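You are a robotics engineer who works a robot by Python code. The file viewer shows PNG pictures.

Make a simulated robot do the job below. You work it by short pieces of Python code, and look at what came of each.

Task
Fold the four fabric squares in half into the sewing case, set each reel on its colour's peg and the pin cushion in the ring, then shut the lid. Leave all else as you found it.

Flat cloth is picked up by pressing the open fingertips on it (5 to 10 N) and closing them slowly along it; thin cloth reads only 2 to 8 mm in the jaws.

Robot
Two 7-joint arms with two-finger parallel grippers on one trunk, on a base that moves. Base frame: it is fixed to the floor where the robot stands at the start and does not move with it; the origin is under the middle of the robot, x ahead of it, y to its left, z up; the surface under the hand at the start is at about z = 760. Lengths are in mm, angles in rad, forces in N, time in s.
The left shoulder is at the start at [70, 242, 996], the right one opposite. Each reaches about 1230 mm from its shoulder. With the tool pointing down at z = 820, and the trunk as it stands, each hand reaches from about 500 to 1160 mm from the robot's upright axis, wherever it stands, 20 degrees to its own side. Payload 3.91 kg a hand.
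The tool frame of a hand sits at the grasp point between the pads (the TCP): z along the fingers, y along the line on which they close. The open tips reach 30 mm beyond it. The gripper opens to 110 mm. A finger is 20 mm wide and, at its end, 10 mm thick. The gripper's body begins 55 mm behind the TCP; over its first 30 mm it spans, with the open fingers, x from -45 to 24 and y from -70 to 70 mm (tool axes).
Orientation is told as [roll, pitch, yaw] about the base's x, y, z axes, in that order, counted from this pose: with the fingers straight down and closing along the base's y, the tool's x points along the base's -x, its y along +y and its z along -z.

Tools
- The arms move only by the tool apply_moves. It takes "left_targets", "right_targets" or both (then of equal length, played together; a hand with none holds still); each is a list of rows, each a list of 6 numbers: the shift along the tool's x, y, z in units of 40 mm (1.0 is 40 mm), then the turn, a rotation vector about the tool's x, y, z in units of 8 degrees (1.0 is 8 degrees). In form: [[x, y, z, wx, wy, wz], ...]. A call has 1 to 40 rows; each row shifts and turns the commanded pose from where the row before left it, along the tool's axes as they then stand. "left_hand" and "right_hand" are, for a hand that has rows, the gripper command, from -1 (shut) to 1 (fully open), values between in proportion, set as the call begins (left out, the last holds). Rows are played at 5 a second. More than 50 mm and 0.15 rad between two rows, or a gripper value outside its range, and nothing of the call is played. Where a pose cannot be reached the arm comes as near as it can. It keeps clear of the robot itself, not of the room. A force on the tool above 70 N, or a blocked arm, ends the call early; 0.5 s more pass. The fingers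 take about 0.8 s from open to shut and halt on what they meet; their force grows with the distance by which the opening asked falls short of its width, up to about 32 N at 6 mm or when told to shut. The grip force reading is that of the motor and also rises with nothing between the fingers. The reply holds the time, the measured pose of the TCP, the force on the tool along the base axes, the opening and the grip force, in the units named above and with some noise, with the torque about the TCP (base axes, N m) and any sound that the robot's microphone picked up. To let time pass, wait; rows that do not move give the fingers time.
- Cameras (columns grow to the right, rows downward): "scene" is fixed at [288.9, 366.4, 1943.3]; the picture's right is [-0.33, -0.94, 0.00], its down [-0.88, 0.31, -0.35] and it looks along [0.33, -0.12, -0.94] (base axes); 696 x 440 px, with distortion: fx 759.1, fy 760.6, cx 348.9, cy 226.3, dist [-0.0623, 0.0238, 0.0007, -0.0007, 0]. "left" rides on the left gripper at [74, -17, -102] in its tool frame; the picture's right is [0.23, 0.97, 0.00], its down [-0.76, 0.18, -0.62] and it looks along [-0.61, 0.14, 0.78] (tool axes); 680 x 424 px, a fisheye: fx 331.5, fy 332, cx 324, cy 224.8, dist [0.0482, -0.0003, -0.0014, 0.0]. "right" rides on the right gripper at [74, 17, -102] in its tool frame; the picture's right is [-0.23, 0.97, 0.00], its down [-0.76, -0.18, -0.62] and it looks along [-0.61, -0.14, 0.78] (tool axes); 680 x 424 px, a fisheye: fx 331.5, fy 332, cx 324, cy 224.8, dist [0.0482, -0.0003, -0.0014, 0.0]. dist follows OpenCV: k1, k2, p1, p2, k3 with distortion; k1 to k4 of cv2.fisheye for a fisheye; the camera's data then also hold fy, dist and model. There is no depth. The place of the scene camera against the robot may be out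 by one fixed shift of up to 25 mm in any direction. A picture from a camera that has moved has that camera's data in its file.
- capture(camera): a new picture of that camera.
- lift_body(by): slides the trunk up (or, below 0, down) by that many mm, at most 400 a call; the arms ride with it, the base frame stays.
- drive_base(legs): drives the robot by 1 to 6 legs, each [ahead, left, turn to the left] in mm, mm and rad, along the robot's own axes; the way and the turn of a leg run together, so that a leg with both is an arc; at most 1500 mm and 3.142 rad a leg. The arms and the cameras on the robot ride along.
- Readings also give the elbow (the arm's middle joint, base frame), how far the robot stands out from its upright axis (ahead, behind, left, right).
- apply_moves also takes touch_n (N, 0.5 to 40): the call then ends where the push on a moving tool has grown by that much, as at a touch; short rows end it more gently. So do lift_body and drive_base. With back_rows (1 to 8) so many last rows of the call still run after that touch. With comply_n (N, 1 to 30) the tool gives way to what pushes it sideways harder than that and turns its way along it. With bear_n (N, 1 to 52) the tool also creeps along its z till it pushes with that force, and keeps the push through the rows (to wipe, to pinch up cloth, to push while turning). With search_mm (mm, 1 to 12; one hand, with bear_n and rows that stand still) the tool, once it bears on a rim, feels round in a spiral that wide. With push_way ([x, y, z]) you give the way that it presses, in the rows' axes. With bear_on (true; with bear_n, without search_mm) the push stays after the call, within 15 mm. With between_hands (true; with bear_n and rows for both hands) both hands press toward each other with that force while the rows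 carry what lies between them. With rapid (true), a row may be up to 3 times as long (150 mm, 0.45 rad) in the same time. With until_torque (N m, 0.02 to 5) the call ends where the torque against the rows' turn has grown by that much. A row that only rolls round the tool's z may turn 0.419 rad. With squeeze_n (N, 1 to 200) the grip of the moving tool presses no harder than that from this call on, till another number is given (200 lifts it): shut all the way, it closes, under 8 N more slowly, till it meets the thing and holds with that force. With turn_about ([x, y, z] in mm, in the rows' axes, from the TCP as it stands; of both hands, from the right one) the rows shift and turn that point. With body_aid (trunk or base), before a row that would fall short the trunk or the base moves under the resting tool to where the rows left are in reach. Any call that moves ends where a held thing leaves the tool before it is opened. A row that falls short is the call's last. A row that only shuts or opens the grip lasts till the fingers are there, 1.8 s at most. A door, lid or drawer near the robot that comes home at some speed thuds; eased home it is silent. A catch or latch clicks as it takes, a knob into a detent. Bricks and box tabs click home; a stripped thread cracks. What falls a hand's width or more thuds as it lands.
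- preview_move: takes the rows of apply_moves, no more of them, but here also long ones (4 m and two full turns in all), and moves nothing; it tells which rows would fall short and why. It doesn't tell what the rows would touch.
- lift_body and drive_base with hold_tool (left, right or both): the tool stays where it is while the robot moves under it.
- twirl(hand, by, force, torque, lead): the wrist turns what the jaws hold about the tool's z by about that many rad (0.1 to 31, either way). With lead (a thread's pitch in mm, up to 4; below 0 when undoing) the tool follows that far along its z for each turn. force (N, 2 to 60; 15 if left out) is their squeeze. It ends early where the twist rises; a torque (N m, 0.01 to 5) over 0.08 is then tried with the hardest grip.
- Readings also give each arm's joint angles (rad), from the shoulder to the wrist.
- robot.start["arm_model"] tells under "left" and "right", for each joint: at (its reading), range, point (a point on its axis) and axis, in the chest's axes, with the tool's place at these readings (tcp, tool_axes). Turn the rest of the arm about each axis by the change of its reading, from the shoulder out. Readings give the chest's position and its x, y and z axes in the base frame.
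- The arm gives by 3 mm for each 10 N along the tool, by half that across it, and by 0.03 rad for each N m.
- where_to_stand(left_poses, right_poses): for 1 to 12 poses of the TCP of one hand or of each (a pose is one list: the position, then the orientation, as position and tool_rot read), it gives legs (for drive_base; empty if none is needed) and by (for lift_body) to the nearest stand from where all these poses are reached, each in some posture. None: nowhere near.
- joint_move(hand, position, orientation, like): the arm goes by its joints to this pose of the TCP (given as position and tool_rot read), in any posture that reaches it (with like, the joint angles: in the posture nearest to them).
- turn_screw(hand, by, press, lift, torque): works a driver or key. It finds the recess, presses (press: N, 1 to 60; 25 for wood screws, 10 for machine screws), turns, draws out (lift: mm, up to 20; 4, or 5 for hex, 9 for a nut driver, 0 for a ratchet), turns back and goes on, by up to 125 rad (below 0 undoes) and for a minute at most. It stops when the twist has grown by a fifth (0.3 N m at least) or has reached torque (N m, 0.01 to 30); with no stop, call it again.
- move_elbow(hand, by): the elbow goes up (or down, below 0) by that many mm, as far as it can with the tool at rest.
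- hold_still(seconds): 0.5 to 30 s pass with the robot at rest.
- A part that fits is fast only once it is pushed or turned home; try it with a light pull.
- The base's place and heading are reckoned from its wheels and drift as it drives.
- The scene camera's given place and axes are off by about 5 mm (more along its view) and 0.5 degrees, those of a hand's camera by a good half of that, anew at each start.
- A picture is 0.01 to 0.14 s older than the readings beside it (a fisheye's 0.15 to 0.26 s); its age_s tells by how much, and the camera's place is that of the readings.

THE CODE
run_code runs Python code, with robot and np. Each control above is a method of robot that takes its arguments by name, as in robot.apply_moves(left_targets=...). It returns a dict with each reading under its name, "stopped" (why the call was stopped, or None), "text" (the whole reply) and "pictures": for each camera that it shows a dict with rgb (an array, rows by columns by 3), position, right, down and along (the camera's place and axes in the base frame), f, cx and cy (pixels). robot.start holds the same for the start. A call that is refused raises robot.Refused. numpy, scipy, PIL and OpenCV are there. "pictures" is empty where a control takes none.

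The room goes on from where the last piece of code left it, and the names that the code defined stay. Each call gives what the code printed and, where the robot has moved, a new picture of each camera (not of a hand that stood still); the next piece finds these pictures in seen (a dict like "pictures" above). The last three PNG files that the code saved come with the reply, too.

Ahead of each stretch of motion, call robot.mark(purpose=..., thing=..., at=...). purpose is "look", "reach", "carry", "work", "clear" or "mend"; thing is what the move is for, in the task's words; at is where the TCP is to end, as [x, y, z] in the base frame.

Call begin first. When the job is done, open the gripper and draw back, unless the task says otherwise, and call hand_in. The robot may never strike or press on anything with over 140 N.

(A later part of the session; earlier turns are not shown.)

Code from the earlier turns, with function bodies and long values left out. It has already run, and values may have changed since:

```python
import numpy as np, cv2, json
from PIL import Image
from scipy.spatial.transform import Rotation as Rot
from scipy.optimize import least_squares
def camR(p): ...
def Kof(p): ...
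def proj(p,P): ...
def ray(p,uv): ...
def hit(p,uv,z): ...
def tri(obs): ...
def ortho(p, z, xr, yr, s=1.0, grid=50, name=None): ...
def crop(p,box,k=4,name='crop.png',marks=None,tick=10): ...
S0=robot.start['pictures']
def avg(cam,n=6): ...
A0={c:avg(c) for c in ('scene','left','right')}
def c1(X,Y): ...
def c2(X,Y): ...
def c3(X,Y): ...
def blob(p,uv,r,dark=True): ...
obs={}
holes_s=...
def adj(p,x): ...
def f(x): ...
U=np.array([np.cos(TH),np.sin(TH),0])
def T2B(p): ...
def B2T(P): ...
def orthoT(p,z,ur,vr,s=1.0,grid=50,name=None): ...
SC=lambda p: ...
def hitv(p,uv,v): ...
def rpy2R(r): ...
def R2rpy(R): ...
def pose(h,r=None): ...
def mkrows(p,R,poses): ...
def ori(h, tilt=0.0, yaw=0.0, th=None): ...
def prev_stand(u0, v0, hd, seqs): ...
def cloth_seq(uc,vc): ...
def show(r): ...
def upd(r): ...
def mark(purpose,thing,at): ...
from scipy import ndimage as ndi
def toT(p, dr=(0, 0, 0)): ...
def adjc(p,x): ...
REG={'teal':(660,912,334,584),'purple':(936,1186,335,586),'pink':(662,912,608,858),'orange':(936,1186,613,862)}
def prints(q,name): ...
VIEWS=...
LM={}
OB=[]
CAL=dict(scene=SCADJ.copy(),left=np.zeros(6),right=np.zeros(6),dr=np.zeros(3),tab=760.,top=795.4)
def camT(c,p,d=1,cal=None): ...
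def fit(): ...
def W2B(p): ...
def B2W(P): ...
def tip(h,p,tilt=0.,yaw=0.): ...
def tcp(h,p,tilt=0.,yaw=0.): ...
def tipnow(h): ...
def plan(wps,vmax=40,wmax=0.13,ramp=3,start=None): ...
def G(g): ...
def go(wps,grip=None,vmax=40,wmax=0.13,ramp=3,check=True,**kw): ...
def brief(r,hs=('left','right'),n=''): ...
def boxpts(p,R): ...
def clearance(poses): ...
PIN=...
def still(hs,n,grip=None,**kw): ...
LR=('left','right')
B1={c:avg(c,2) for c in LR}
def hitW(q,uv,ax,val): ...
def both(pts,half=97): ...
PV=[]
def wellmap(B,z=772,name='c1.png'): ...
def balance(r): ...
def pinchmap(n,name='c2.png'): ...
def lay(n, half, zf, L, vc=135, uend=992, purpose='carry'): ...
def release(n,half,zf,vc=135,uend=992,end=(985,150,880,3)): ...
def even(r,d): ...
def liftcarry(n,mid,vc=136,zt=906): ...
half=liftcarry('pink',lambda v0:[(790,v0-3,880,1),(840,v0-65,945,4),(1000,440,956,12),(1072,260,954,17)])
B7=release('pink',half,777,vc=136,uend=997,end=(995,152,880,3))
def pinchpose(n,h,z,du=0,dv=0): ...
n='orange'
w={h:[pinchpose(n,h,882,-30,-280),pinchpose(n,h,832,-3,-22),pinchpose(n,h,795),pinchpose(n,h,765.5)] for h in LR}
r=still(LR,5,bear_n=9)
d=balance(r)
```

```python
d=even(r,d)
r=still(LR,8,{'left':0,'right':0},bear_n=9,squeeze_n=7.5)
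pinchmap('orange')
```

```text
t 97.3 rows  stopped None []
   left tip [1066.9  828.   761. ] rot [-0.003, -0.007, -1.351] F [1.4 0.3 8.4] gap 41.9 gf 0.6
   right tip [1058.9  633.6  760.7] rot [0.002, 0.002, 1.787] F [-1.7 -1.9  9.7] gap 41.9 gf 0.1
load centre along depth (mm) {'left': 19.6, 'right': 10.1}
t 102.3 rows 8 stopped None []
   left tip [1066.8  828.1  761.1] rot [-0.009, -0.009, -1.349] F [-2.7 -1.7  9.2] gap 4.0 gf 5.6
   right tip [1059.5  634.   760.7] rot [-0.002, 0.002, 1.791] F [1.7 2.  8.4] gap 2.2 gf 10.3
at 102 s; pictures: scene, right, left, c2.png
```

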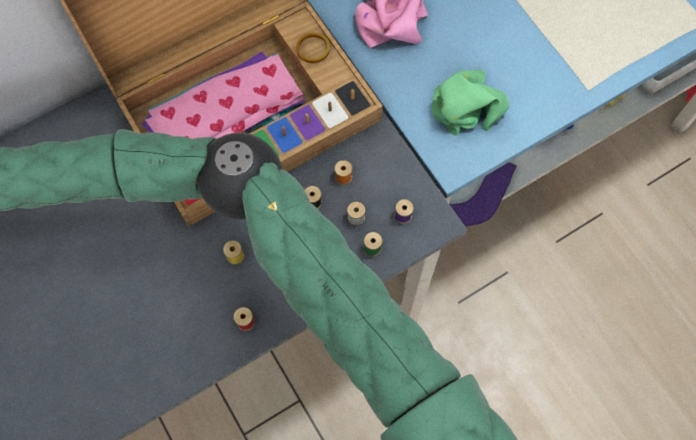

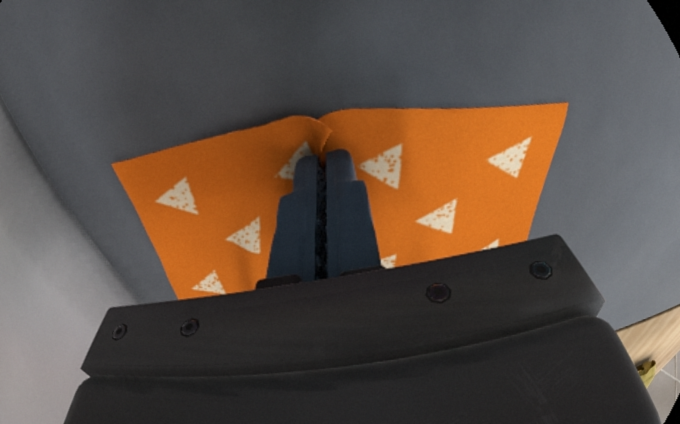

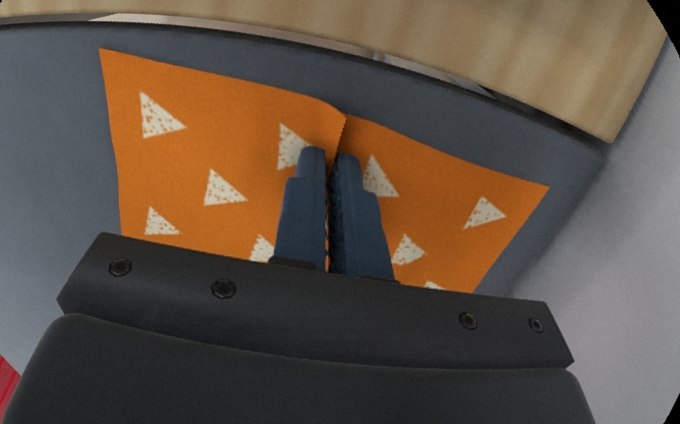

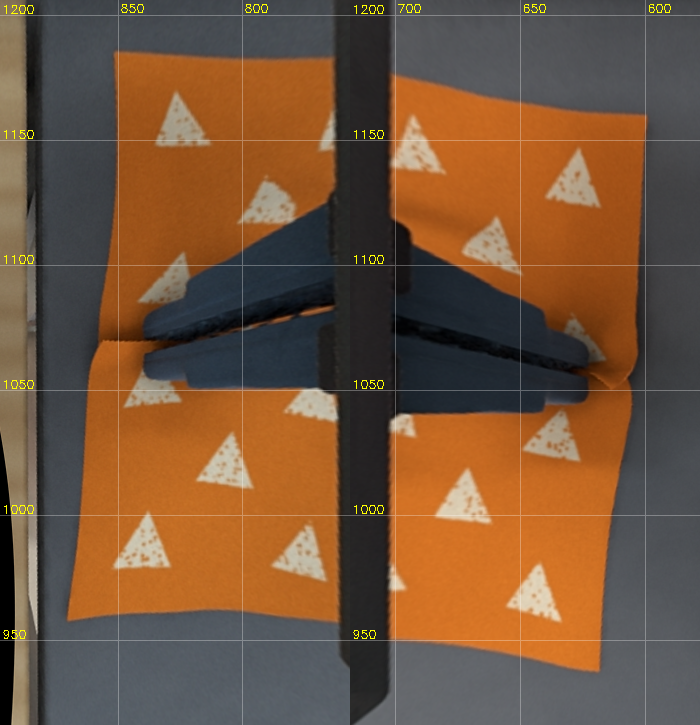

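```python
half=liftcarry('orange',lambda v0:[(1062,v0-3,880,1),(1060,v0-65,945,5),(1060,440,956,12),(1075,260,954,17)],zt=912)
```

```text
t 109.5 rows 29 stopped None []
   left tip [1115.6  232.9  906.3] rot [0.321, 0.003, -1.353] F [ 0.5 -0.5  0. ] gap 1.6 gf 31.0
   right tip [1115.9   39.8  907.6] rot [-0.307, -0.003, 1.792] F [ 0.1  0.2 -0.5] gap 1.9 gf 10.5
at 110 s; pictures: scene, right, left
```

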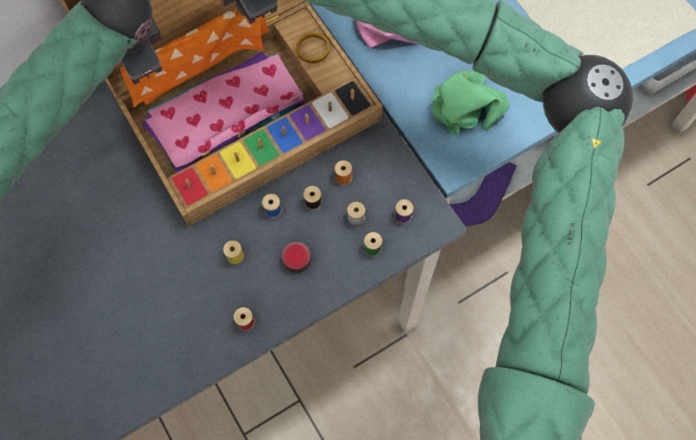

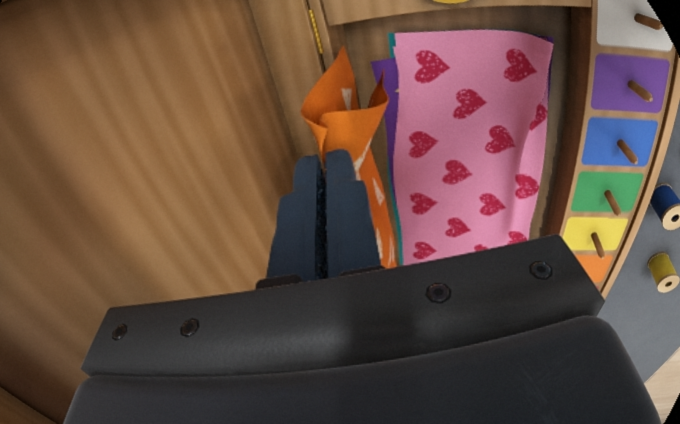

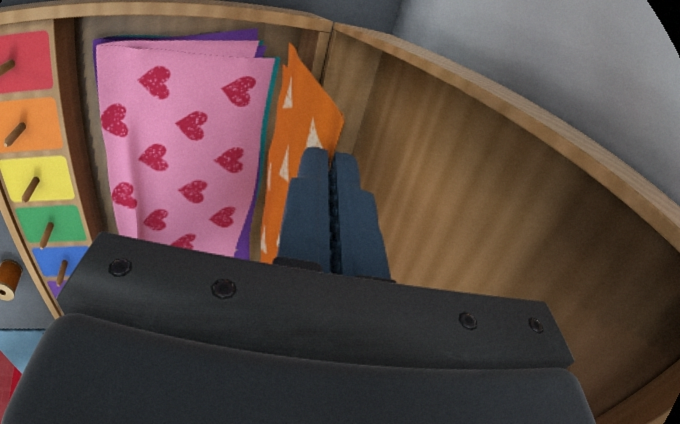

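```python
B3={c:avg(c,3) for c in ('scene','left','right')}
crop(B3['scene'],(100,0,330,150),5,'c1.png')
a=crop(B3['left'],(240,30,380,200),4,None); b=crop(B3['right'],(280,30,420,200),4,None)
Image.fromarray(np.hstack([a,b])).save('c2.png')
```

```text
at 110 s; pictures: c1.png, c2.png
```

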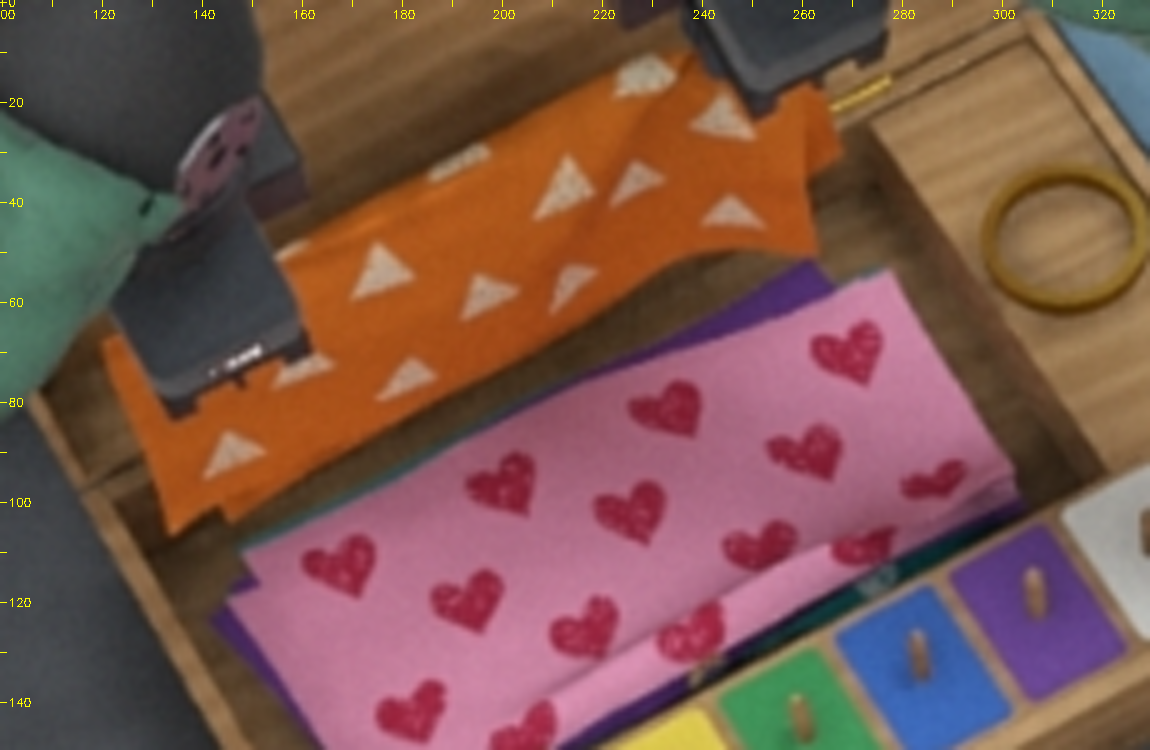

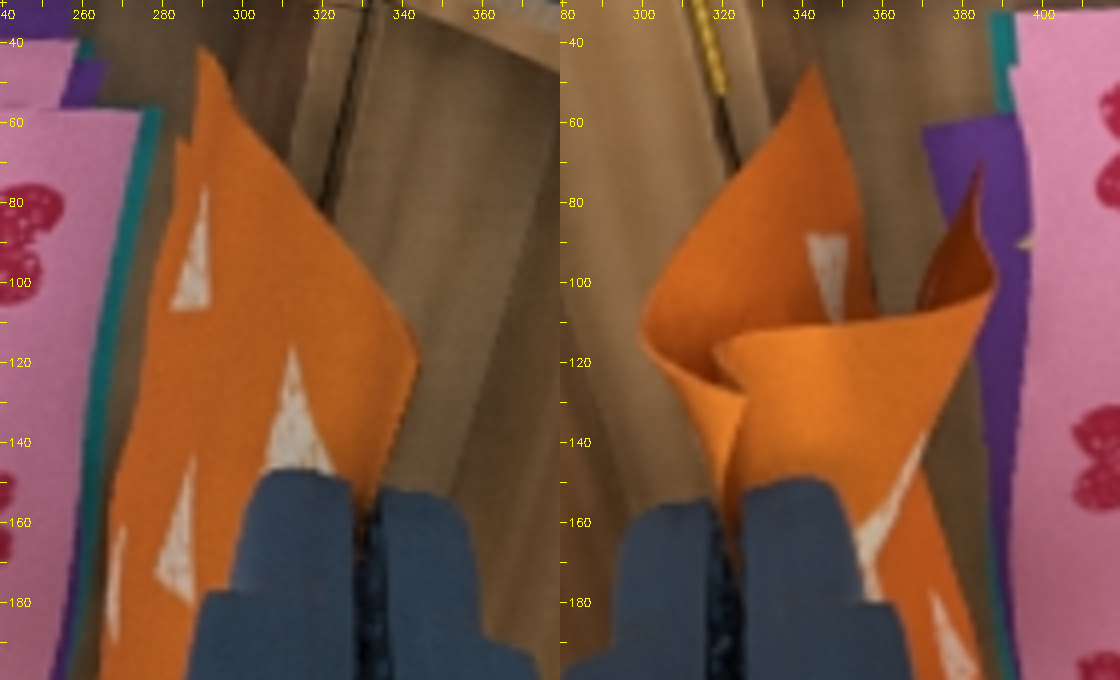

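```python
r=lay('orange',half,781,102,vc=136,uend=992)
```

```text
t 113.6 rows 13 stopped None []
   left tip [991.5 232.3 789.7] rot [0.112, 0.0, -1.347] F [ 0.1 -0.5 -0.3] gap 1.6 gf 32.0
   right tip [992.3  38.7 788.8] rot [-0.127, 0.002, 1.791] F [-0.   0.4  0. ] gap 1.9 gf 10.3
at 114 s; pictures: scene, right, left, c2.png, c1.png
```

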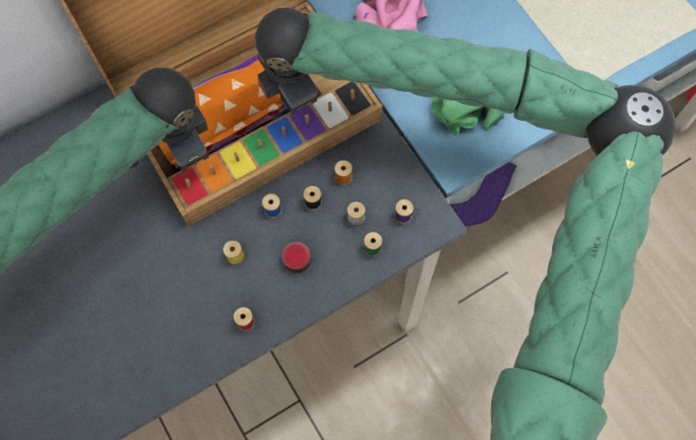

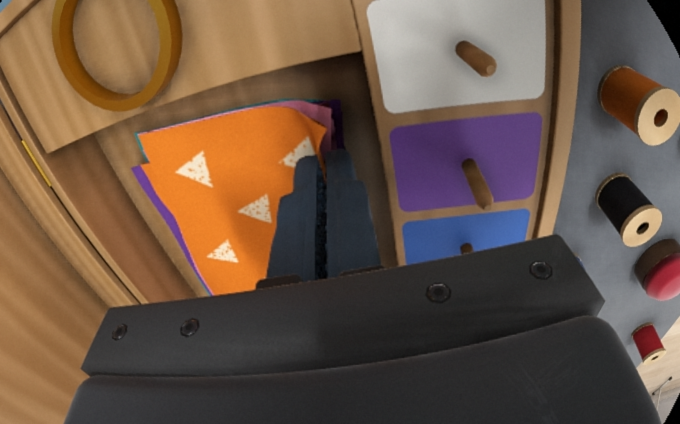

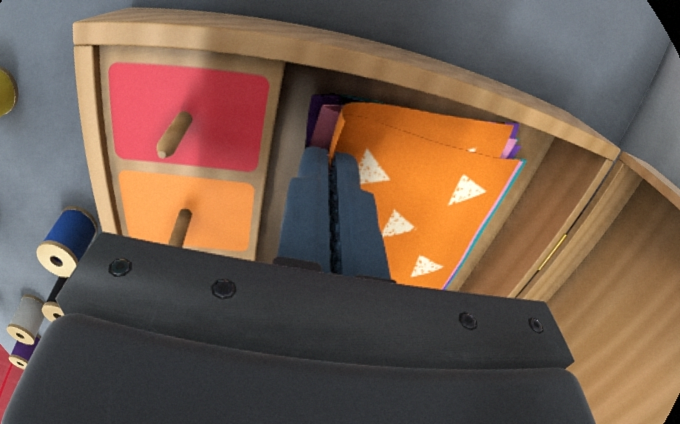

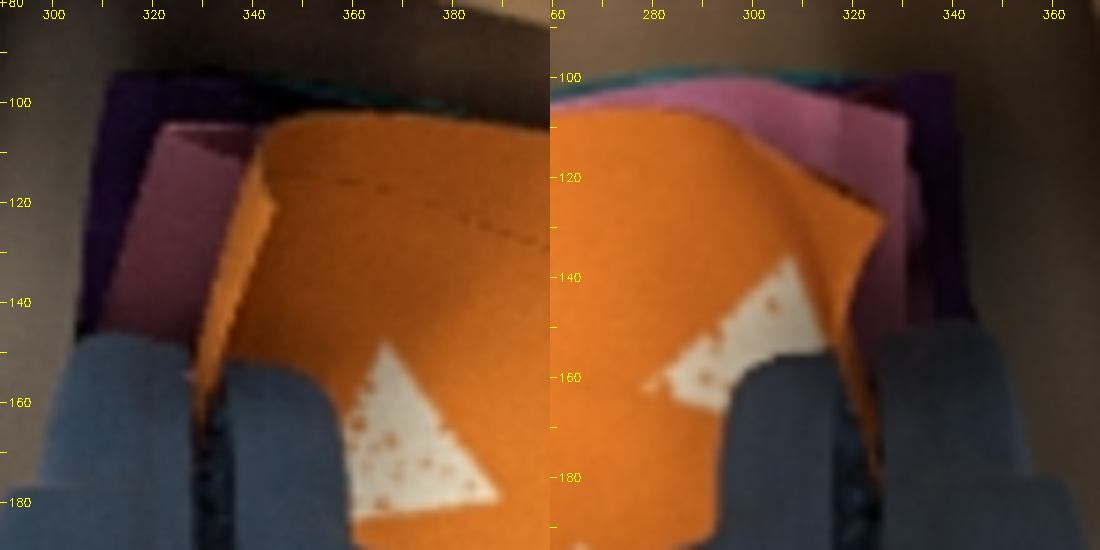

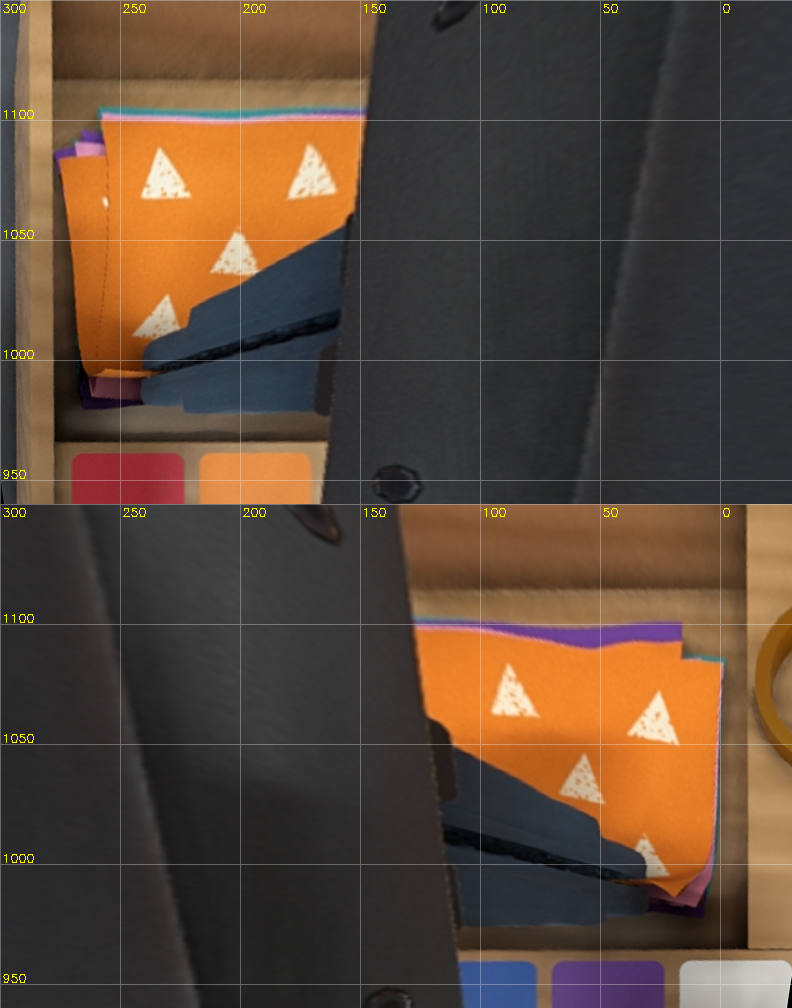

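```python
B8=release('orange',half,781,vc=136,uend=992,end=(965,140,885,2))
for c in LR: PV.append((c,B8[c]))
```

```text
t 114.4 rows 2 stopped None []
   left tip [990.8 232.6 790.1] rot [0.11, 0.0, -1.347] F [ 0.1 -0.7 -0.1] gap 15.8 gf 0.0
   right tip [992.5  38.4 788.9] rot [-0.126, 0.0, 1.791] F [0.3 0.1 0. ] gap 16.1 gf 0.0
t 116.6 rows 9 stopped None []
   left tip [964.8 236.9 884.2] rot [0.047, 0.002, -1.349] F [ 0.1 -0.3 -0.4] gap 15.8 gf 0.2
   right tip [965.   43.8 884.9] rot [-0.033, -0.004, 1.791] F [0.2 0.4 0.1] gap 16.1 gf 0.1
at 117 s; pictures: scene, right, left, c1.png
```

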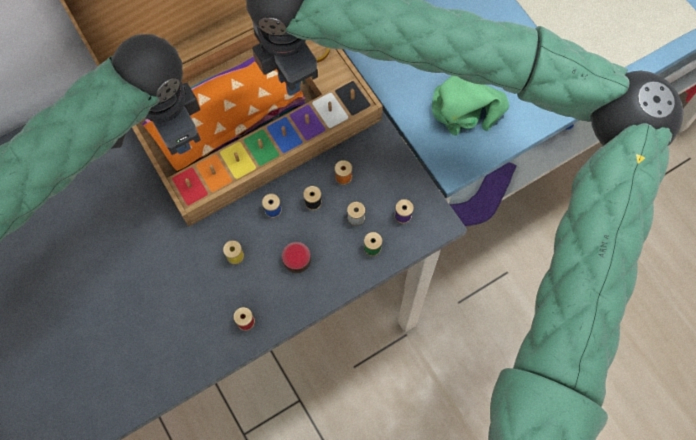

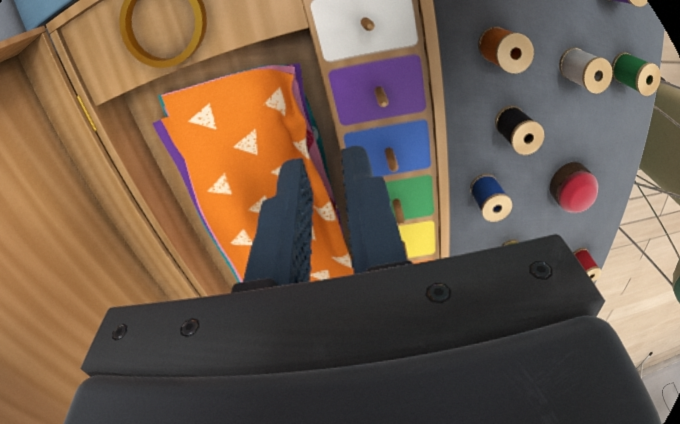

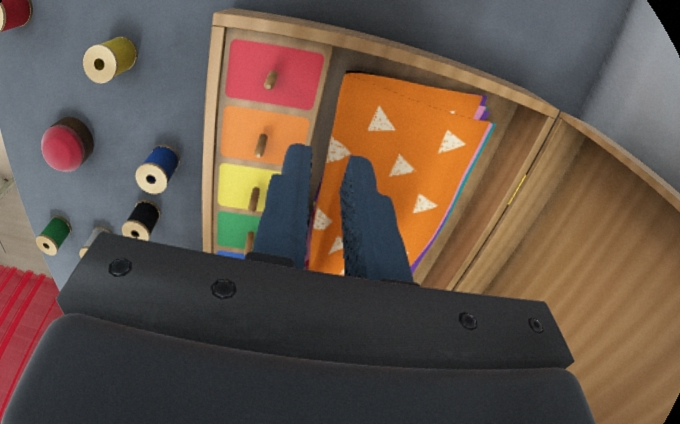

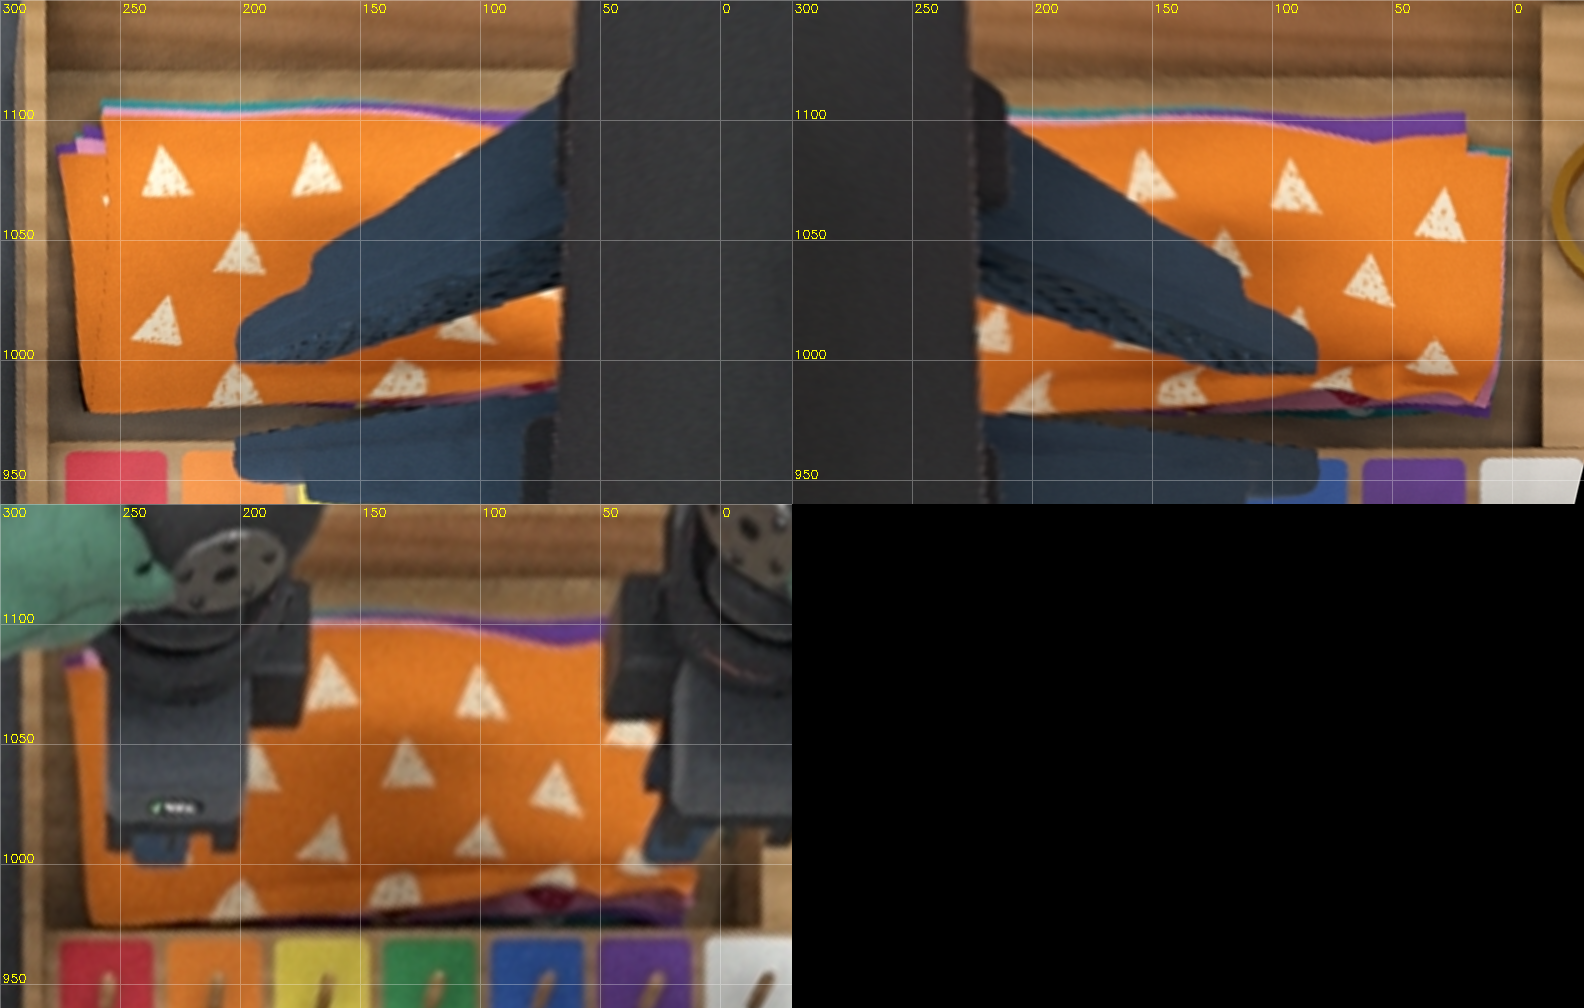

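```python
COLS=['black','white','purple','blue','green','yellow','orange','red']
PEGV={c:-51.8+44.1*i for i,c in enumerate(COLS)}
def patch(q,col,z=807.5,dbg=None):
    v0=PEGV[col]; s=4.; ur=(890,970); vr=(v0-24,v0+24)
    uv=proj(q,[[u,v,z] for u in(896,963) for v in(v0-21,v0+21)])
    H,W=q['rgb'].shape[:2]
    if (uv<1).any() or (uv[:,0]>W-2).any() or (uv[:,1]>H-2).any(): return None
    im=ortho(q,z,ur,vr,s,0).astype(np.float32)
    lab=cv2.cvtColor(im/255,cv2.COLOR_RGB2LAB)
    if col not in('black','white'): lab=np.dstack([np.log(im[...,0]+8)-np.log(im[...,1]+8),np.log(im[...,2]+8)-np.log(im[...,1]+8)])
    ix=lambda u: int((ur[1]-u)*s); iy=lambda v: int((vr[1]-v)*s)
    ref=np.median(lab[ix(954):ix(905),iy(v0+15):iy(v0-15)].reshape(-1,lab.shape[2]),0)
    # edge profiles on the four sides
    def edge(prof,xs):  # prof from inside to outside
        ins=prof[:6].mean(0); d=np.linalg.norm(prof-ins,axis=1); top=d.max()
        g=np.gradient(ndi.gaussian_filter1d(d,1.5)); k=np.argmax(g*(np.arange(len(g))>4)*(d<0.95*top)); a,b=max(k-5,0),min(k+6,len(g)); w=np.clip(g[a:b]-.3*g[k],0,None)
        return (w*xs[a:b]).sum()/w.sum()
    us=ur[1]-np.arange(im.shape[0])/s; vs=vr[1]-np.arange(im.shape[1])/s
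    E={k:[] for k in 'bflr'}
    for v in np.arange(v0-14,v0+15,4):
        c=im[:,iy(v)-3:iy(v)+4].mean(1)
        E['b'].append(edge(c[ix(953):ix(961.5):-1],us[ix(953):ix(961.5):-1])); E['f'].append(edge(c[ix(906):ix(897.5)],us[ix(906):ix(897.5)]))
    for u in np.arange(906,954,5):
        c=im[ix(u)-3:ix(u)+4].mean(0)
        E['l'].append(edge(c[iy(v0+13.5):iy(v0+22.5):-1],vs[iy(v0+13.5):iy(v0+22.5):-1])); E['r'].append(edge(c[iy(v0-13.5):iy(v0-22.5)],vs[iy(v0-13.5):iy(v0-22.5)]))
    m={k:np.median(a) for k,a in E.items()}; sd=max(np.percentile(np.abs(np.array(a)-m[k]),70) for k,a in E.items())
    return np.array([(m['b']+m['f'])/2,(m['l']+m['r'])/2,z]),(m['b']-m['f'],m['l']-m['r'],sd)
import warnings; warnings.filterwarnings('ignore')
for i,(c,p) in enumerate(PV):
    q=camT(c,p); print(i,c,np.round(q['position']))
    for col in COLS:
        o=patch(q,col)
        if o is not None and o[1][2]<0.5 and 54<o[1][0]<61 and 35<o[1][1]<41: print('   ',col,np.round(o[0][:2]-[929.3,PEGV[col]],2),np.round(o[1],1))
q=camT('scene',A0['scene'])
for col in COLS:
    o=patch(q,col); print('scene',col,np.round(o[0][:2]-[929.3,PEGV[col]],2),np.round(o[1],1))
```

```text
0 left [963. 307. 906.]
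1 right [961. -35. 906.]
2 left [ 968.  312. 1011.]
3 right [ 969.  -29. 1012.]
    blue [ 1.13 -2.76] [58.4 37.6  0.1]
4 left [ 961.  320. 1012.]
    orange [0.97 0.37] [60.8 38.4  0.2]
5 right [ 959.  -20. 1012.]
    purple [ 0.56 -2.83] [57.9 37.7  0.1]
    blue [ 0.48 -3.06] [57.8 37.1  0.1]
6 left [ 972.  323. 1012.]
    yellow [0.84 1.23] [61.  38.6  0.2]
7 right [ 970.  -19. 1011.]
    purple [ 0.39 -3.07] [57.9 37.3  0.1]
    blue [ 0.25 -3.23] [57.9 37.   0.1]
8 left [ 942.  310. 1017.]
9 right [ 942.  -30. 1017.]
    purple [-1.06 -2.33] [58.5 38.4  0.1]
scene black [-0.5   0.45] [57.5 37.8  0.2]
scene white [-0.46  0.3 ] [58.4 39.   0.2]
scene purple [-0.91  0.37] [58.2 38.6  0.2]
scene blue [-1.13  0.08] [57.7 38.1  0.3]
scene green [-1.06 -0.08] [57.2 38.   0.3]
scene yellow [-1.04 -0.41] [58.5 39.2  0.1]
scene orange [-1.04 -0.4 ] [58.2 38.5  0.5]
scene red [-1.61 -0.61] [57.6 38.3  0.1]
at 117 s; pictures: none, as the robot has not moved
```

```python
def disc(q,c0,z,r0=14.3,rng=3.0,arc=None,sign=-1,dbg=False,ch=None):
    # fit a circle's edge in the plane z; sign -1: bright inside
    c=np.array(c0[:2],float); H,W=q['rgb'].shape[:2]
    g=q['rgb'].astype(np.float32); g=(g[...,0]*.3+g[...,1]*.6+g[...,2]*.1) if ch is None else ch(g)
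    ang=np.radians(np.arange(0,360,7.5) if arc is None else arc); r=r0
    for it,rg in enumerate((rng,2.0,1.6)):
        rs=np.arange(r-rg,r+rg+.01,.1)
        P=np.stack([c[0]+np.outer(np.cos(ang),rs),c[1]+np.outer(np.sin(ang),rs),np.full((len(ang),len(rs)),z)],-1)
        uv=proj(q,P.reshape(-1,3)).reshape(len(ang),len(rs),2).astype(np.float32)
        ok=((uv>0).all(2)&(uv[...,0]<W-1)&(uv[...,1]<H-1)).all(1)
        if ok.sum()<.6*len(ang): return None
        I=cv2.remap(g,uv[...,0],uv[...,1],cv2.INTER_CUBIC); D=sign*np.gradient(ndi.gaussian_filter1d(I,3,axis=1,mode='nearest'),axis=1)
        k=D.argmax(1); st=D.max(1); ok&=(k>1)&(k<len(rs)-2)&(st>.25*np.percentile(st,80))
        if ok.sum()<.5*len(ang): return None
        E=P[np.arange(len(ang)),k][ok,:2]
        s=least_squares(lambda x:np.linalg.norm(E-x[:2],axis=1)-x[2],[c[0],c[1],r],loss='cauchy',f_scale=.25)
        c=s.x[:2]; r=s.x[2]
    return np.array([c[0],c[1],z]),r,float((np.abs(s.fun)<.4).sum()/len(ang))
for k,uv in (('purple',holes_s['purple']),('green',holes_s['green'])):
    LM['h_'+k]=hit(camT('scene',A0['scene']),obs['h_'+k]['scene'],796)[0]
OB[:]=[o for o in OB if not o[1].startswith(('h_','pb_','pt_','pc_'))]
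del VIEWS[6:]
VIEWS+=[(c,p,1) for c,p in PV]+[('scene',B8['scene'],0)]+[(c,B1[c],1) for c in LR]
for i in (len(VIEWS)-2,len(VIEWS)-1):
    q=camT(*VIEWS[i])
    for n in REG:
        for P,uv in prints(q,n):
            k=next((k for k in LM if k.startswith('c_') and np.linalg.norm(LM[k]-P)<8),None)
            if k: OB.append((i,k,uv,0.8))
for i,(c,p,d) in enumerate(VIEWS):
    q=camT(c,p,d); out=[]
    for col in COLS:
        o=None
        for du,dv in[(0,0),(0,-3),(0,3),(3,0),(-3,0)]:
            a=disc(q,LM['h_'+col]+[du,dv,0],796)
            if a and (o is None or a[2]>o[2]): o=a
        if o and o[2]>.7 and 13<o[1]<15.5:
            OB.append((i,'h_'+col,proj(q,o[0])[0],.4)); out.append((col,*np.round(o[0][:2]-LM['h_'+col][:2],1),round(o[1],1)))
        o=patch(q,col)
        if o is not None and o[1][2]<0.5 and 56<o[1][0]<59.5 and 36<o[1][1]<40:
            LM.setdefault('pc_'+col,np.array([929.,PEGV[col],807.5])); OB.append((i,'pc_'+col,proj(q,o[0])[0],.5))
    print(i,c,[tuple(str(a) for a in o) for o in out])
fit()
for k in LM:
    if k[:2] in('h_','pc'): print(k,np.round(LM[k],1))
```

```text
0 scene [('black', '-0.3', '0.2', '14.3'), ('white', '0.2', '-0.1', '14.0'), ('purple', '-0.2', '0.1', '14.3'), ('blue', '-0.2', '0.0', '14.4'), ('green', '0.0', '0.1', '14.3'), ('yellow', '-0.1', '0.1', '14.2'), ('orange', '-0.0', '0.2', '14.1'), ('red', '-0.2', '0.1', '14.3')]
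1 left [('blue', '0.2', '-0.1', '14.0'), ('yellow', '0.1', '0.0', '14.1'), ('red', '0.1', '-0.2', '14.0')]
2 right [('black', '0.1', '0.0', '14.1'), ('white', '0.0', '0.1', '14.0'), ('blue', '0.2', '-0.1', '14.1'), ('orange', '0.1', '0.1', '14.1')]
3 left [('blue', '0.2', '-0.9', '14.1'), ('yellow', '0.2', '-0.5', '14.0'), ('red', '-0.1', '-0.5', '14.1')]
4 right []
5 scene [('black', '-0.4', '0.3', '14.4'), ('white', '0.1', '-0.1', '14.0'), ('blue', '-0.3', '0.0', '14.4'), ('green', '-0.0', '0.2', '14.2'), ('yellow', '-0.0', '0.2', '14.1'), ('orange', '0.0', '0.3', '14.1'), ('red', '-0.3', '0.2', '14.3')]
6 left [('blue', '2.7', '-0.4', '14.1')]
7 right [('black', '-1.1', '-2.2', '14.4')]
8 left [('white', '2.5', '-0.5', '14.2'), ('blue', '2.7', '-0.1', '14.2'), ('green', '2.3', '-0.1', '14.0'), ('yellow', '2.2', '0.5', '14.1')]
9 right [('black', '0.0', '-2.4', '14.2'), ('white', '-0.9', '-2.8', '14.2'), ('blue', '0.2', '-2.1', '14.1'), ('orange', '0.2', '-2.8', '14.2')]
10 left [('blue', '3.5', '0.1', '14.1'), ('green', '3.9', '0.4', '13.9'), ('yellow', '3.4', '0.3', '14.1')]
11 right [('black', '0.6', '-3.0', '14.1'), ('white', '0.2', '-3.0', '14.1'), ('blue', '0.7', '-3.4', '14.1'), ('green', '0.2', '-2.9', '14.1'), ('orange', '0.6', '-2.8', '14.1')]
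12 left [('blue', '3.1', '0.8', '14.0'), ('green', '3.8', '1.4', '13.9'), ('yellow', '3.0', '0.9', '14.0')]
13 right [('black', '0.4', '-3.4', '14.1'), ('white', '0.0', '-3.4', '14.1'), ('blue', '0.6', '-3.8', '14.1'), ('orange', '0.4', '-3.2', '14.1')]
14 left [('blue', '2.8', '0.9', '14.1'), ('green', '3.0', '1.1', '14.1'), ('yellow', '2.5', '1.0', '14.1')]
15 right [('black', '-2.6', '-1.1', '14.3'), ('white', '-4.0', '-1.6', '14.3'), ('blue', '-2.3', '-0.4', '14.4'), ('green', '-5.4', '-1.2', '14.4'), ('orange', '-2.1', '-1.9', '14.3')]
16 scene [('black', '-0.3', '0.2', '14.3'), ('white', '0.1', '0.0', '14.1'), ('purple', '-0.3', '0.1', '14.3'), ('blue', '-0.3', '-0.0', '14.4'), ('green', '-0.0', '0.1', '14.3'), ('yellow', '-0.1', '0.2', '14.1'), ('orange', '0.0', '0.3', '14.1'), ('red', '-0.3', '0.2', '14.3')]
17 left []
18 right []
cost 104.2 715 {'scene': array([ 13.199 ,  -5.1028, -17.3054,   0.0036,  -0.003 ,   0.0078]), 'left': array([-0.5823,  2.127 , -0.2262, -0.0031, -0.0036,  0.0017]), 'right': array([-0.9152,  2.41  ,  0.6816,  0.0035, -0.0007,  0.0056]), 'dr': array([-0.6046,  0.9746, -0.0013]), 'tab': np.float64(762.2562), 'top': np.float64(797.6438)}
h_blue [841.7 155.2 797.5]
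h_black [818.7  91.6 797.8]
h_orange [831.8  25.  797.6]
h_white [758.2  45.1 797.8]
h_yellow [803.8 246.5 797.6]
h_red [699.7 283.8 797.6]
h_purple [721.2 -22.9 797.6]
h_green [699.9  50.  797.7]
pc_black [1341.1 -303.5  -15.5]
pc_white [1282.1 -195.7  103.2]
pc_purple [930.5  35.3 808.2]
pc_blue [930.7  79.4 808.2]
pc_green [1051.    87.3  565.6]
pc_yellow [930.5 166.6 807.4]
pc_red [929.5 254.7 808.8]
pc_orange [929.7 210.8 809.1]
at 117 s; pictures: none, as the robot has not moved
```

```python
for c in LR:
    print(c,'old',B8[c]['position'],B8[c]['along'],B8[c]['right'])
    for j in range(3):
        rr=robot.capture(camera=c); p=rr['pictures'][c]; q=camT(c,p)
        o=[disc(q,LM['h_'+col],797) for col in('blue','green')]
        print('   ',p['position'],p['along'],p['right'],p['age_s'],rr.get(c+'_tool_rot'),[None if a is None else np.round(a[0][:2],1) for a in o], np.abs(p['rgb'].astype(float)-B8[c]['rgb']).mean().round(2))
print(rr['text'])
```

```text
left old [ 851.2  507.8 1016.1] [ 0.3068 -0.5505 -0.7764] [0.8989 0.4357 0.0464]
    [ 851.2  507.8 1016.1] [ 0.3068 -0.5505 -0.7764] [0.8989 0.4357 0.0464] 0.2 None [array([841.5, 155.6]), array([699.3,  49.9])] 7.51
    [ 851.2  507.8 1016.1] [ 0.3068 -0.5505 -0.7764] [0.8989 0.4357 0.0464] 0.2 None [array([841.5, 155.5]), array([699.3,  49.9])] 5.95
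    [ 851.2  507.8 1016.1] [ 0.3068 -0.5505 -0.7764] [0.8989 0.4357 0.0464] 0.2 None [array([841.5, 155.5]), array([699.3,  49.9])] 10.43
right old [ 926.9  175.6 1017.4] [ 0.0315  0.6316 -0.7746] [-0.9994  0.0103 -0.0322]
    [ 926.9  175.6 1017.4] [ 0.0315  0.6316 -0.7746] [-0.9994  0.0103 -0.0322] 0.223 None [array([838.9, 158.3]), array([695.2,  51.4])] 8.38
    [ 926.9  175.6 1017.4] [ 0.0315  0.6316 -0.7746] [-0.9994  0.0103 -0.0322] 0.223 None [array([838.9, 158.3]), array([694.8,  51.3])] 7.86
    [ 926.9  175.6 1017.4] [ 0.0315  0.6316 -0.7746] [-0.9994  0.0103 -0.0322] 0.223 None [array([838.9, 158.3]), array([695.2,  51.5])] 3.31
taken
at 117 s; pictures: none, as the robot has not moved
```

```python
for j in range(2):
    r=upd(robot.hold_still(seconds=0.5)); brief(r)
    for c in LR:
        p=robot.capture(camera=c)['pictures'][c]; q=camT(c,p)
        o=[disc(q,LM['h_'+col],797) for col in('blue','green')]
        print('   ',c,p['position'],p['along'],p['right'],p['age_s'],[None if a is None else np.round(a[0][:2],1) for a in o])
```

```text
t 117.1 rows  stopped None []
   left tip [964.7 236.7 884.2] rot [0.047, 0.002, -1.349] F [ 0.1 -0.4 -0.3] gap 15.8 gf 0.0
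   right tip [964.9  43.5 884.7] rot [-0.033, -0.002, 1.791] F [0.3 0.1 0. ] gap 16.1 gf 0.1
    left [ 851.3  507.8 1016.1] [ 0.307  -0.5506 -0.7763] [0.8989 0.4357 0.0466] 0.177 [array([842.3, 155.6]), array([700.5,  50.4])]
    right [ 927.   175.7 1017.2] [ 0.0316  0.6314 -0.7748] [-0.9994  0.0102 -0.0325] 0.199 [array([841.8, 155. ]), array([699.5,  49.6])]
t 117.6 rows  stopped None []
   left tip [964.8 236.7 884.2] rot [0.047, 0.002, -1.349] F [-0.  -0.5 -0.4] gap 15.8 gf 0.1
   right tip [964.9  43.5 884.6] rot [-0.033, -0.002, 1.791] F [0.3 0.2 0.1] gap 16.1 gf 0.0
    left [ 851.3  507.9 1016.1] [ 0.3071 -0.5506 -0.7762] [0.8989 0.4358 0.0466] 0.186 [array([842.3, 155.7]), array([700.5,  50.4])]
    right [ 927.   175.7 1017.2] [ 0.0317  0.6314 -0.7748] [-0.9994  0.0101 -0.0325] 0.208 [array([841.7, 155. ]), array([699.3,  49.6])]
at 118 s; pictures: scene
```

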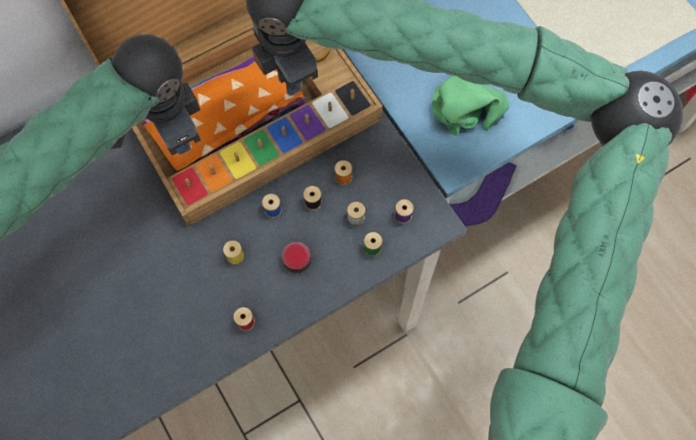

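```python
B9={c:avg(c,4) for c in ('scene','left','right')}
OB[:]=[o for o in OB if o[0]<6 and not o[1].startswith('pc_')]
del VIEWS[6:]
for col in COLS: LM['pc_'+col]=np.array([930.,PEGV[col]-1,808.])
def addview(c,p,cols=COLS,pcols=COLS):
    VIEWS.append((c,p,0 if c=='scene' else 1)); addobs(len(VIEWS)-1,cols,pcols)
def addobs(i,cols=COLS,pcols=COLS):
    q=camT(*VIEWS[i]); out=[]
    for col in cols:
        o=disc(q,LM['h_'+col],CAL['top'])
        if o and o[2]>.7 and 13<o[1]<15.5: OB.append((i,'h_'+col,proj(q,o[0])[0],.4)); out.append('h'+col)
    for col in pcols:
        o=patch(q,col)
        if o is not None and o[1][2]<0.5 and 56<o[1][0]<59.5 and 36<o[1][1]<40: OB.append((i,'pc_'+col,proj(q,o[0])[0],.5)); out.append('p'+col)
    print(i,VIEWS[i][0],out)
for i in (0,2,4): addobs(i,[])
for c in B9: addview(c,B9[c])
def fit():
    from collections import Counter
    cnt=Counter(o[1] for o in OB); ks=[k for k in LM if cnt[k]>1 or (cnt[k] and k.startswith('pc_'))]; ix={k:i for i,k in enumerate(ks)}
    by={}
    for v,k,uv,s in OB:
        if k in ix: by.setdefault(v,[]).append((ix[k],uv[0],uv[1],s))
    by={v:np.array(a) for v,a in by.items()}
    flat=np.array([k.startswith('c_') or k in('tealc','purpc') for k in ks]); hole=np.array([k.startswith('h_') for k in ks])
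    pc=[ix['pc_'+c] for c in COLS if 'pc_'+c in ix]; pi=np.array([i for i,c in enumerate(COLS) if 'pc_'+c in ix]); Am=np.c_[np.ones(len(pi)),pi]; Pm=np.eye(len(pi))-Am@np.linalg.pinv(Am)
    hv=[v for v in by if VIEWS[v][0]!='scene']; nh=len(hv)
    def un(x): return dict(scene=x[:6],left=x[6:12],right=x[12:18],dr=x[18:21],tab=x[21],top=x[22])
    def f(x):
        cal=un(x); off=x[23:23+3*nh].reshape(-1,3); X=x[23+3*nh:].reshape(-1,3); r=[]
        for v,a in by.items():
            c,p,d=VIEWS[v]; q=camT(c,p,d,cal)
            if v in hv: q['position']=q['position']+off[hv.index(v)]
            r.append(((proj(q,X[a[:,0].astype(int)])-a[:,1:3])/a[:,3:4]).ravel())
        r+=[off.ravel()/.5,(Pm@X[pc,:2]).ravel()/.1,(X[pc,2]-X[pc,2].mean())/.1,(X[flat,2]-cal['tab']-1)/.5,(X[hole,2]-cal['top'])/.2,x[:3]/15,x[3:6]/.007,x[6:9]/2,x[9:12]/.004,x[12:15]/2,x[15:18]/.004,x[18:20]/5,[x[20]/.01,(x[21]-760)/.4]]
        return np.concatenate(r)
    x0=np.r_[CAL['scene'],CAL['left'],CAL['right'],CAL['dr'],CAL['tab'],CAL['top'],np.zeros(3*nh),np.array([LM[k] for k in ks]).ravel()]
    s=least_squares(f,x0,x_scale='jac',loss='soft_l1',max_nfev=25)
    CAL.update(un(s.x))
    for k,P in zip(ks,s.x[23+3*nh:].reshape(-1,3)): LM[k]=P
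    print('cost',round(s.cost,1),len(s.fun),{k:np.round(v,4) for k,v in CAL.items()}); print(hv,np.round(s.x[23:23+3*nh].reshape(-1,3),1).tolist())
fit()
for k in LM:
    if k[:2] in('h_','pc'): print(k,np.round(LM[k],1))
qr=camT('right',B9['right']); ql=camT('left',B9['left'])
zs=LM['pc_blue'][2]
crop(B9['right'],(100,0,660,260),2,'c1.png',marks=proj(qr,[LM['pc_'+c]+[0,0,dz] for c in COLS for dz in(0,27)]))
crop(B9['left'],(0,0,340,280),3,'c2.png',marks=proj(ql,[LM['pc_'+c]+[0,0,dz] for c in COLS for dz in(0,27)]));
```

```text
0 scene ['pblack', 'pwhite', 'ppurple', 'pblue', 'pgreen', 'pyellow', 'porange', 'pred']
2 right ['pgreen']
4 right ['porange', 'pred']
6 scene ['hblack', 'hwhite', 'hpurple', 'hblue', 'hgreen', 'hyellow', 'horange', 'hred', 'pblack', 'pwhite', 'ppurple', 'pblue', 'pgreen', 'pyellow', 'porange', 'pred']
7 left ['hblue', 'hgreen', 'hyellow']
8 right ['hblack', 'hwhite', 'hblue', 'hgreen', 'horange']
cost 11.2 626 {'scene': array([ 13.1307,  -5.829 , -18.4823,   0.0039,  -0.0031,   0.0083]), 'left': array([-0.7992,  1.4415,  0.7919, -0.0028, -0.0025,  0.0013]), 'right': array([-0.8926,  1.0991,  2.0808,  0.0012,  0.    ,  0.0058]), 'dr': array([-0.645 ,  0.8836, -0.0008]), 'tab': np.float64(760.0271), 'top': np.float64(795.8511)}
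[1, 2, 3, 4, 7, 8] [[-0.1, -0.0, -0.1], [0.1, 0.0, 0.2], [0.1, 0.2, -0.3], [0.0, 0.0, -0.1], [-0.3, -0.2, 0.4], [0.1, -0.0, -0.1]]
h_blue [842.  155.  795.8]
h_black [819.3  91.4 795.8]
h_orange [832.3  24.8 795.9]
h_white [758.7  44.9 795.9]
h_yellow [804.  246.2 795.9]
h_red [699.9 283.6 795.9]
h_purple [721.6 -23.2 795.9]
h_green [700.3  49.5 795.8]
pc_black [931.3 -53.5 806.2]
pc_white [931.2  -9.4 806.2]
pc_purple [931.   34.6 806.2]
pc_blue [930.8  78.6 806.2]
pc_green [930.6 122.7 806.2]
pc_yellow [930.5 166.7 806.2]
pc_red [930.1 254.8 806.2]
pc_orange [930.3 210.7 806.2]
at 118 s; pictures: c1.png, c2.png
```

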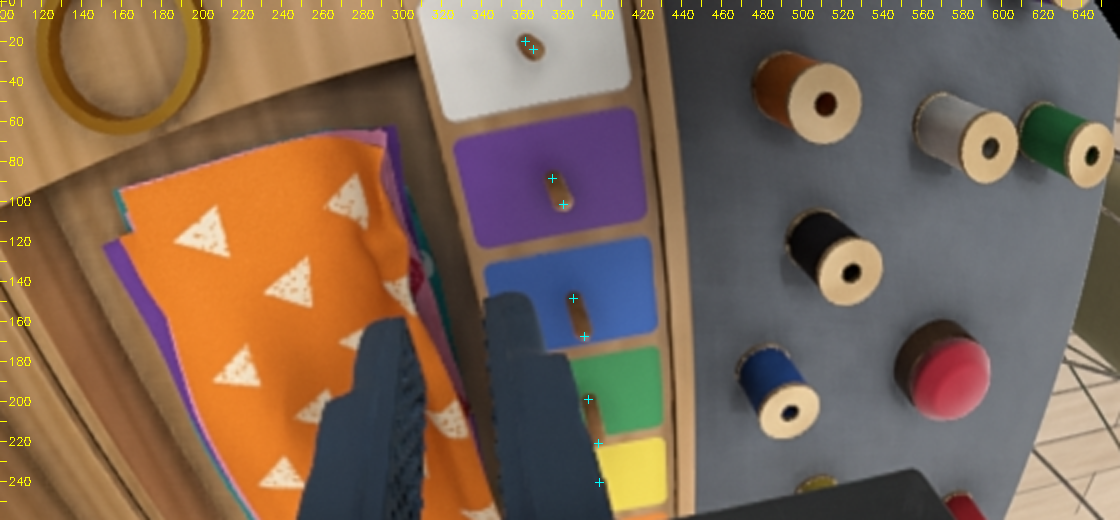

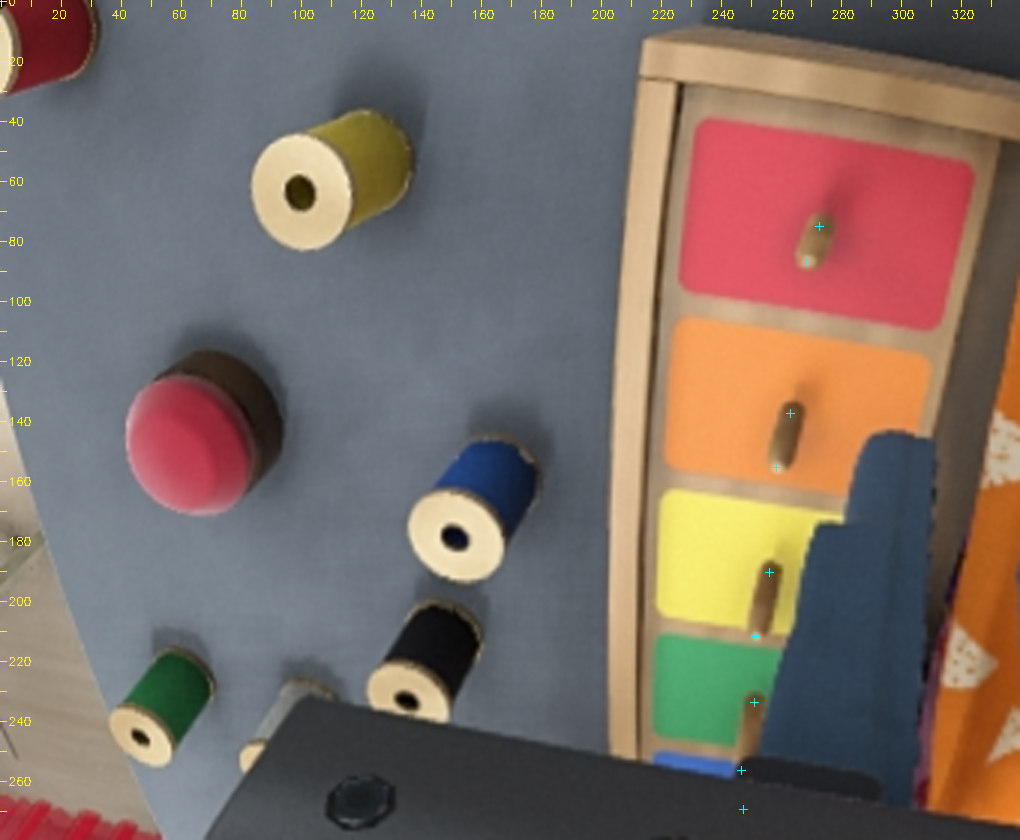

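```python
def predcam(h,P,R):
    s=-1 if h=='left' else 1; p=dict(B9[h])
    p['position']=P+R@np.array([74,17*s,-102.])
    Rt=pose(h,robot.start)[1].T@camR(S0[h]); Rc=R@Rt
    p['right'],p['down'],p['along']=Rc[:,0],Rc[:,1],Rc[:,2]; return camT(h,p)
def tipR(p,R): return (W2B(p)-30*R[:,2],R)
def rotU(a): return Rot.from_rotvec(U*np.radians(a)).as_matrix()
lidpts=[[1160,288,1055],[1200,288,1052],[1180,100,1055],[1160,-88,1055],[1138,288,808],[930,255,833]]
for p,t,a in[((1040,470,1120),25,-25),((1050,450,1080),20,-40),((1060,440,1060),20,-45)]:
    P,R=tipR(p,rotU(a)@ori('left',t)); print(p,t,a,np.round(proj(predcam('left',P,R),lidpts)).tolist(), robot.preview_move(left_targets=mkrows(*pose('left'),[(P,R)]))['text'])
im=B3['left']; crop(im,(480,100,680,424),3,'c1.png'); crop(B3['right'],(0,200,200,424),3,'c2.png');
```

```text
(1040, 470, 1120) 25 -25 [[342.0, 207.0], [369.0, 202.0], [304.0, 259.0], [266.0, 289.0], [278.0, 60.0], [129.0, 86.0]] every row is in reach
(1050, 450, 1080) 20 -40 [[359.0, 198.0], [390.0, 195.0], [313.0, 226.0], [272.0, 241.0], [315.0, 10.0], [142.0, 27.0]] every row is in reach
(1060, 440, 1060) 20 -45 [[356.0, 202.0], [389.0, 198.0], [309.0, 219.0], [267.0, 228.0], [318.0, -5.0], [131.0, 12.0]] every row is in reach
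at 118 s; pictures: scene, c1.png, c2.png
```

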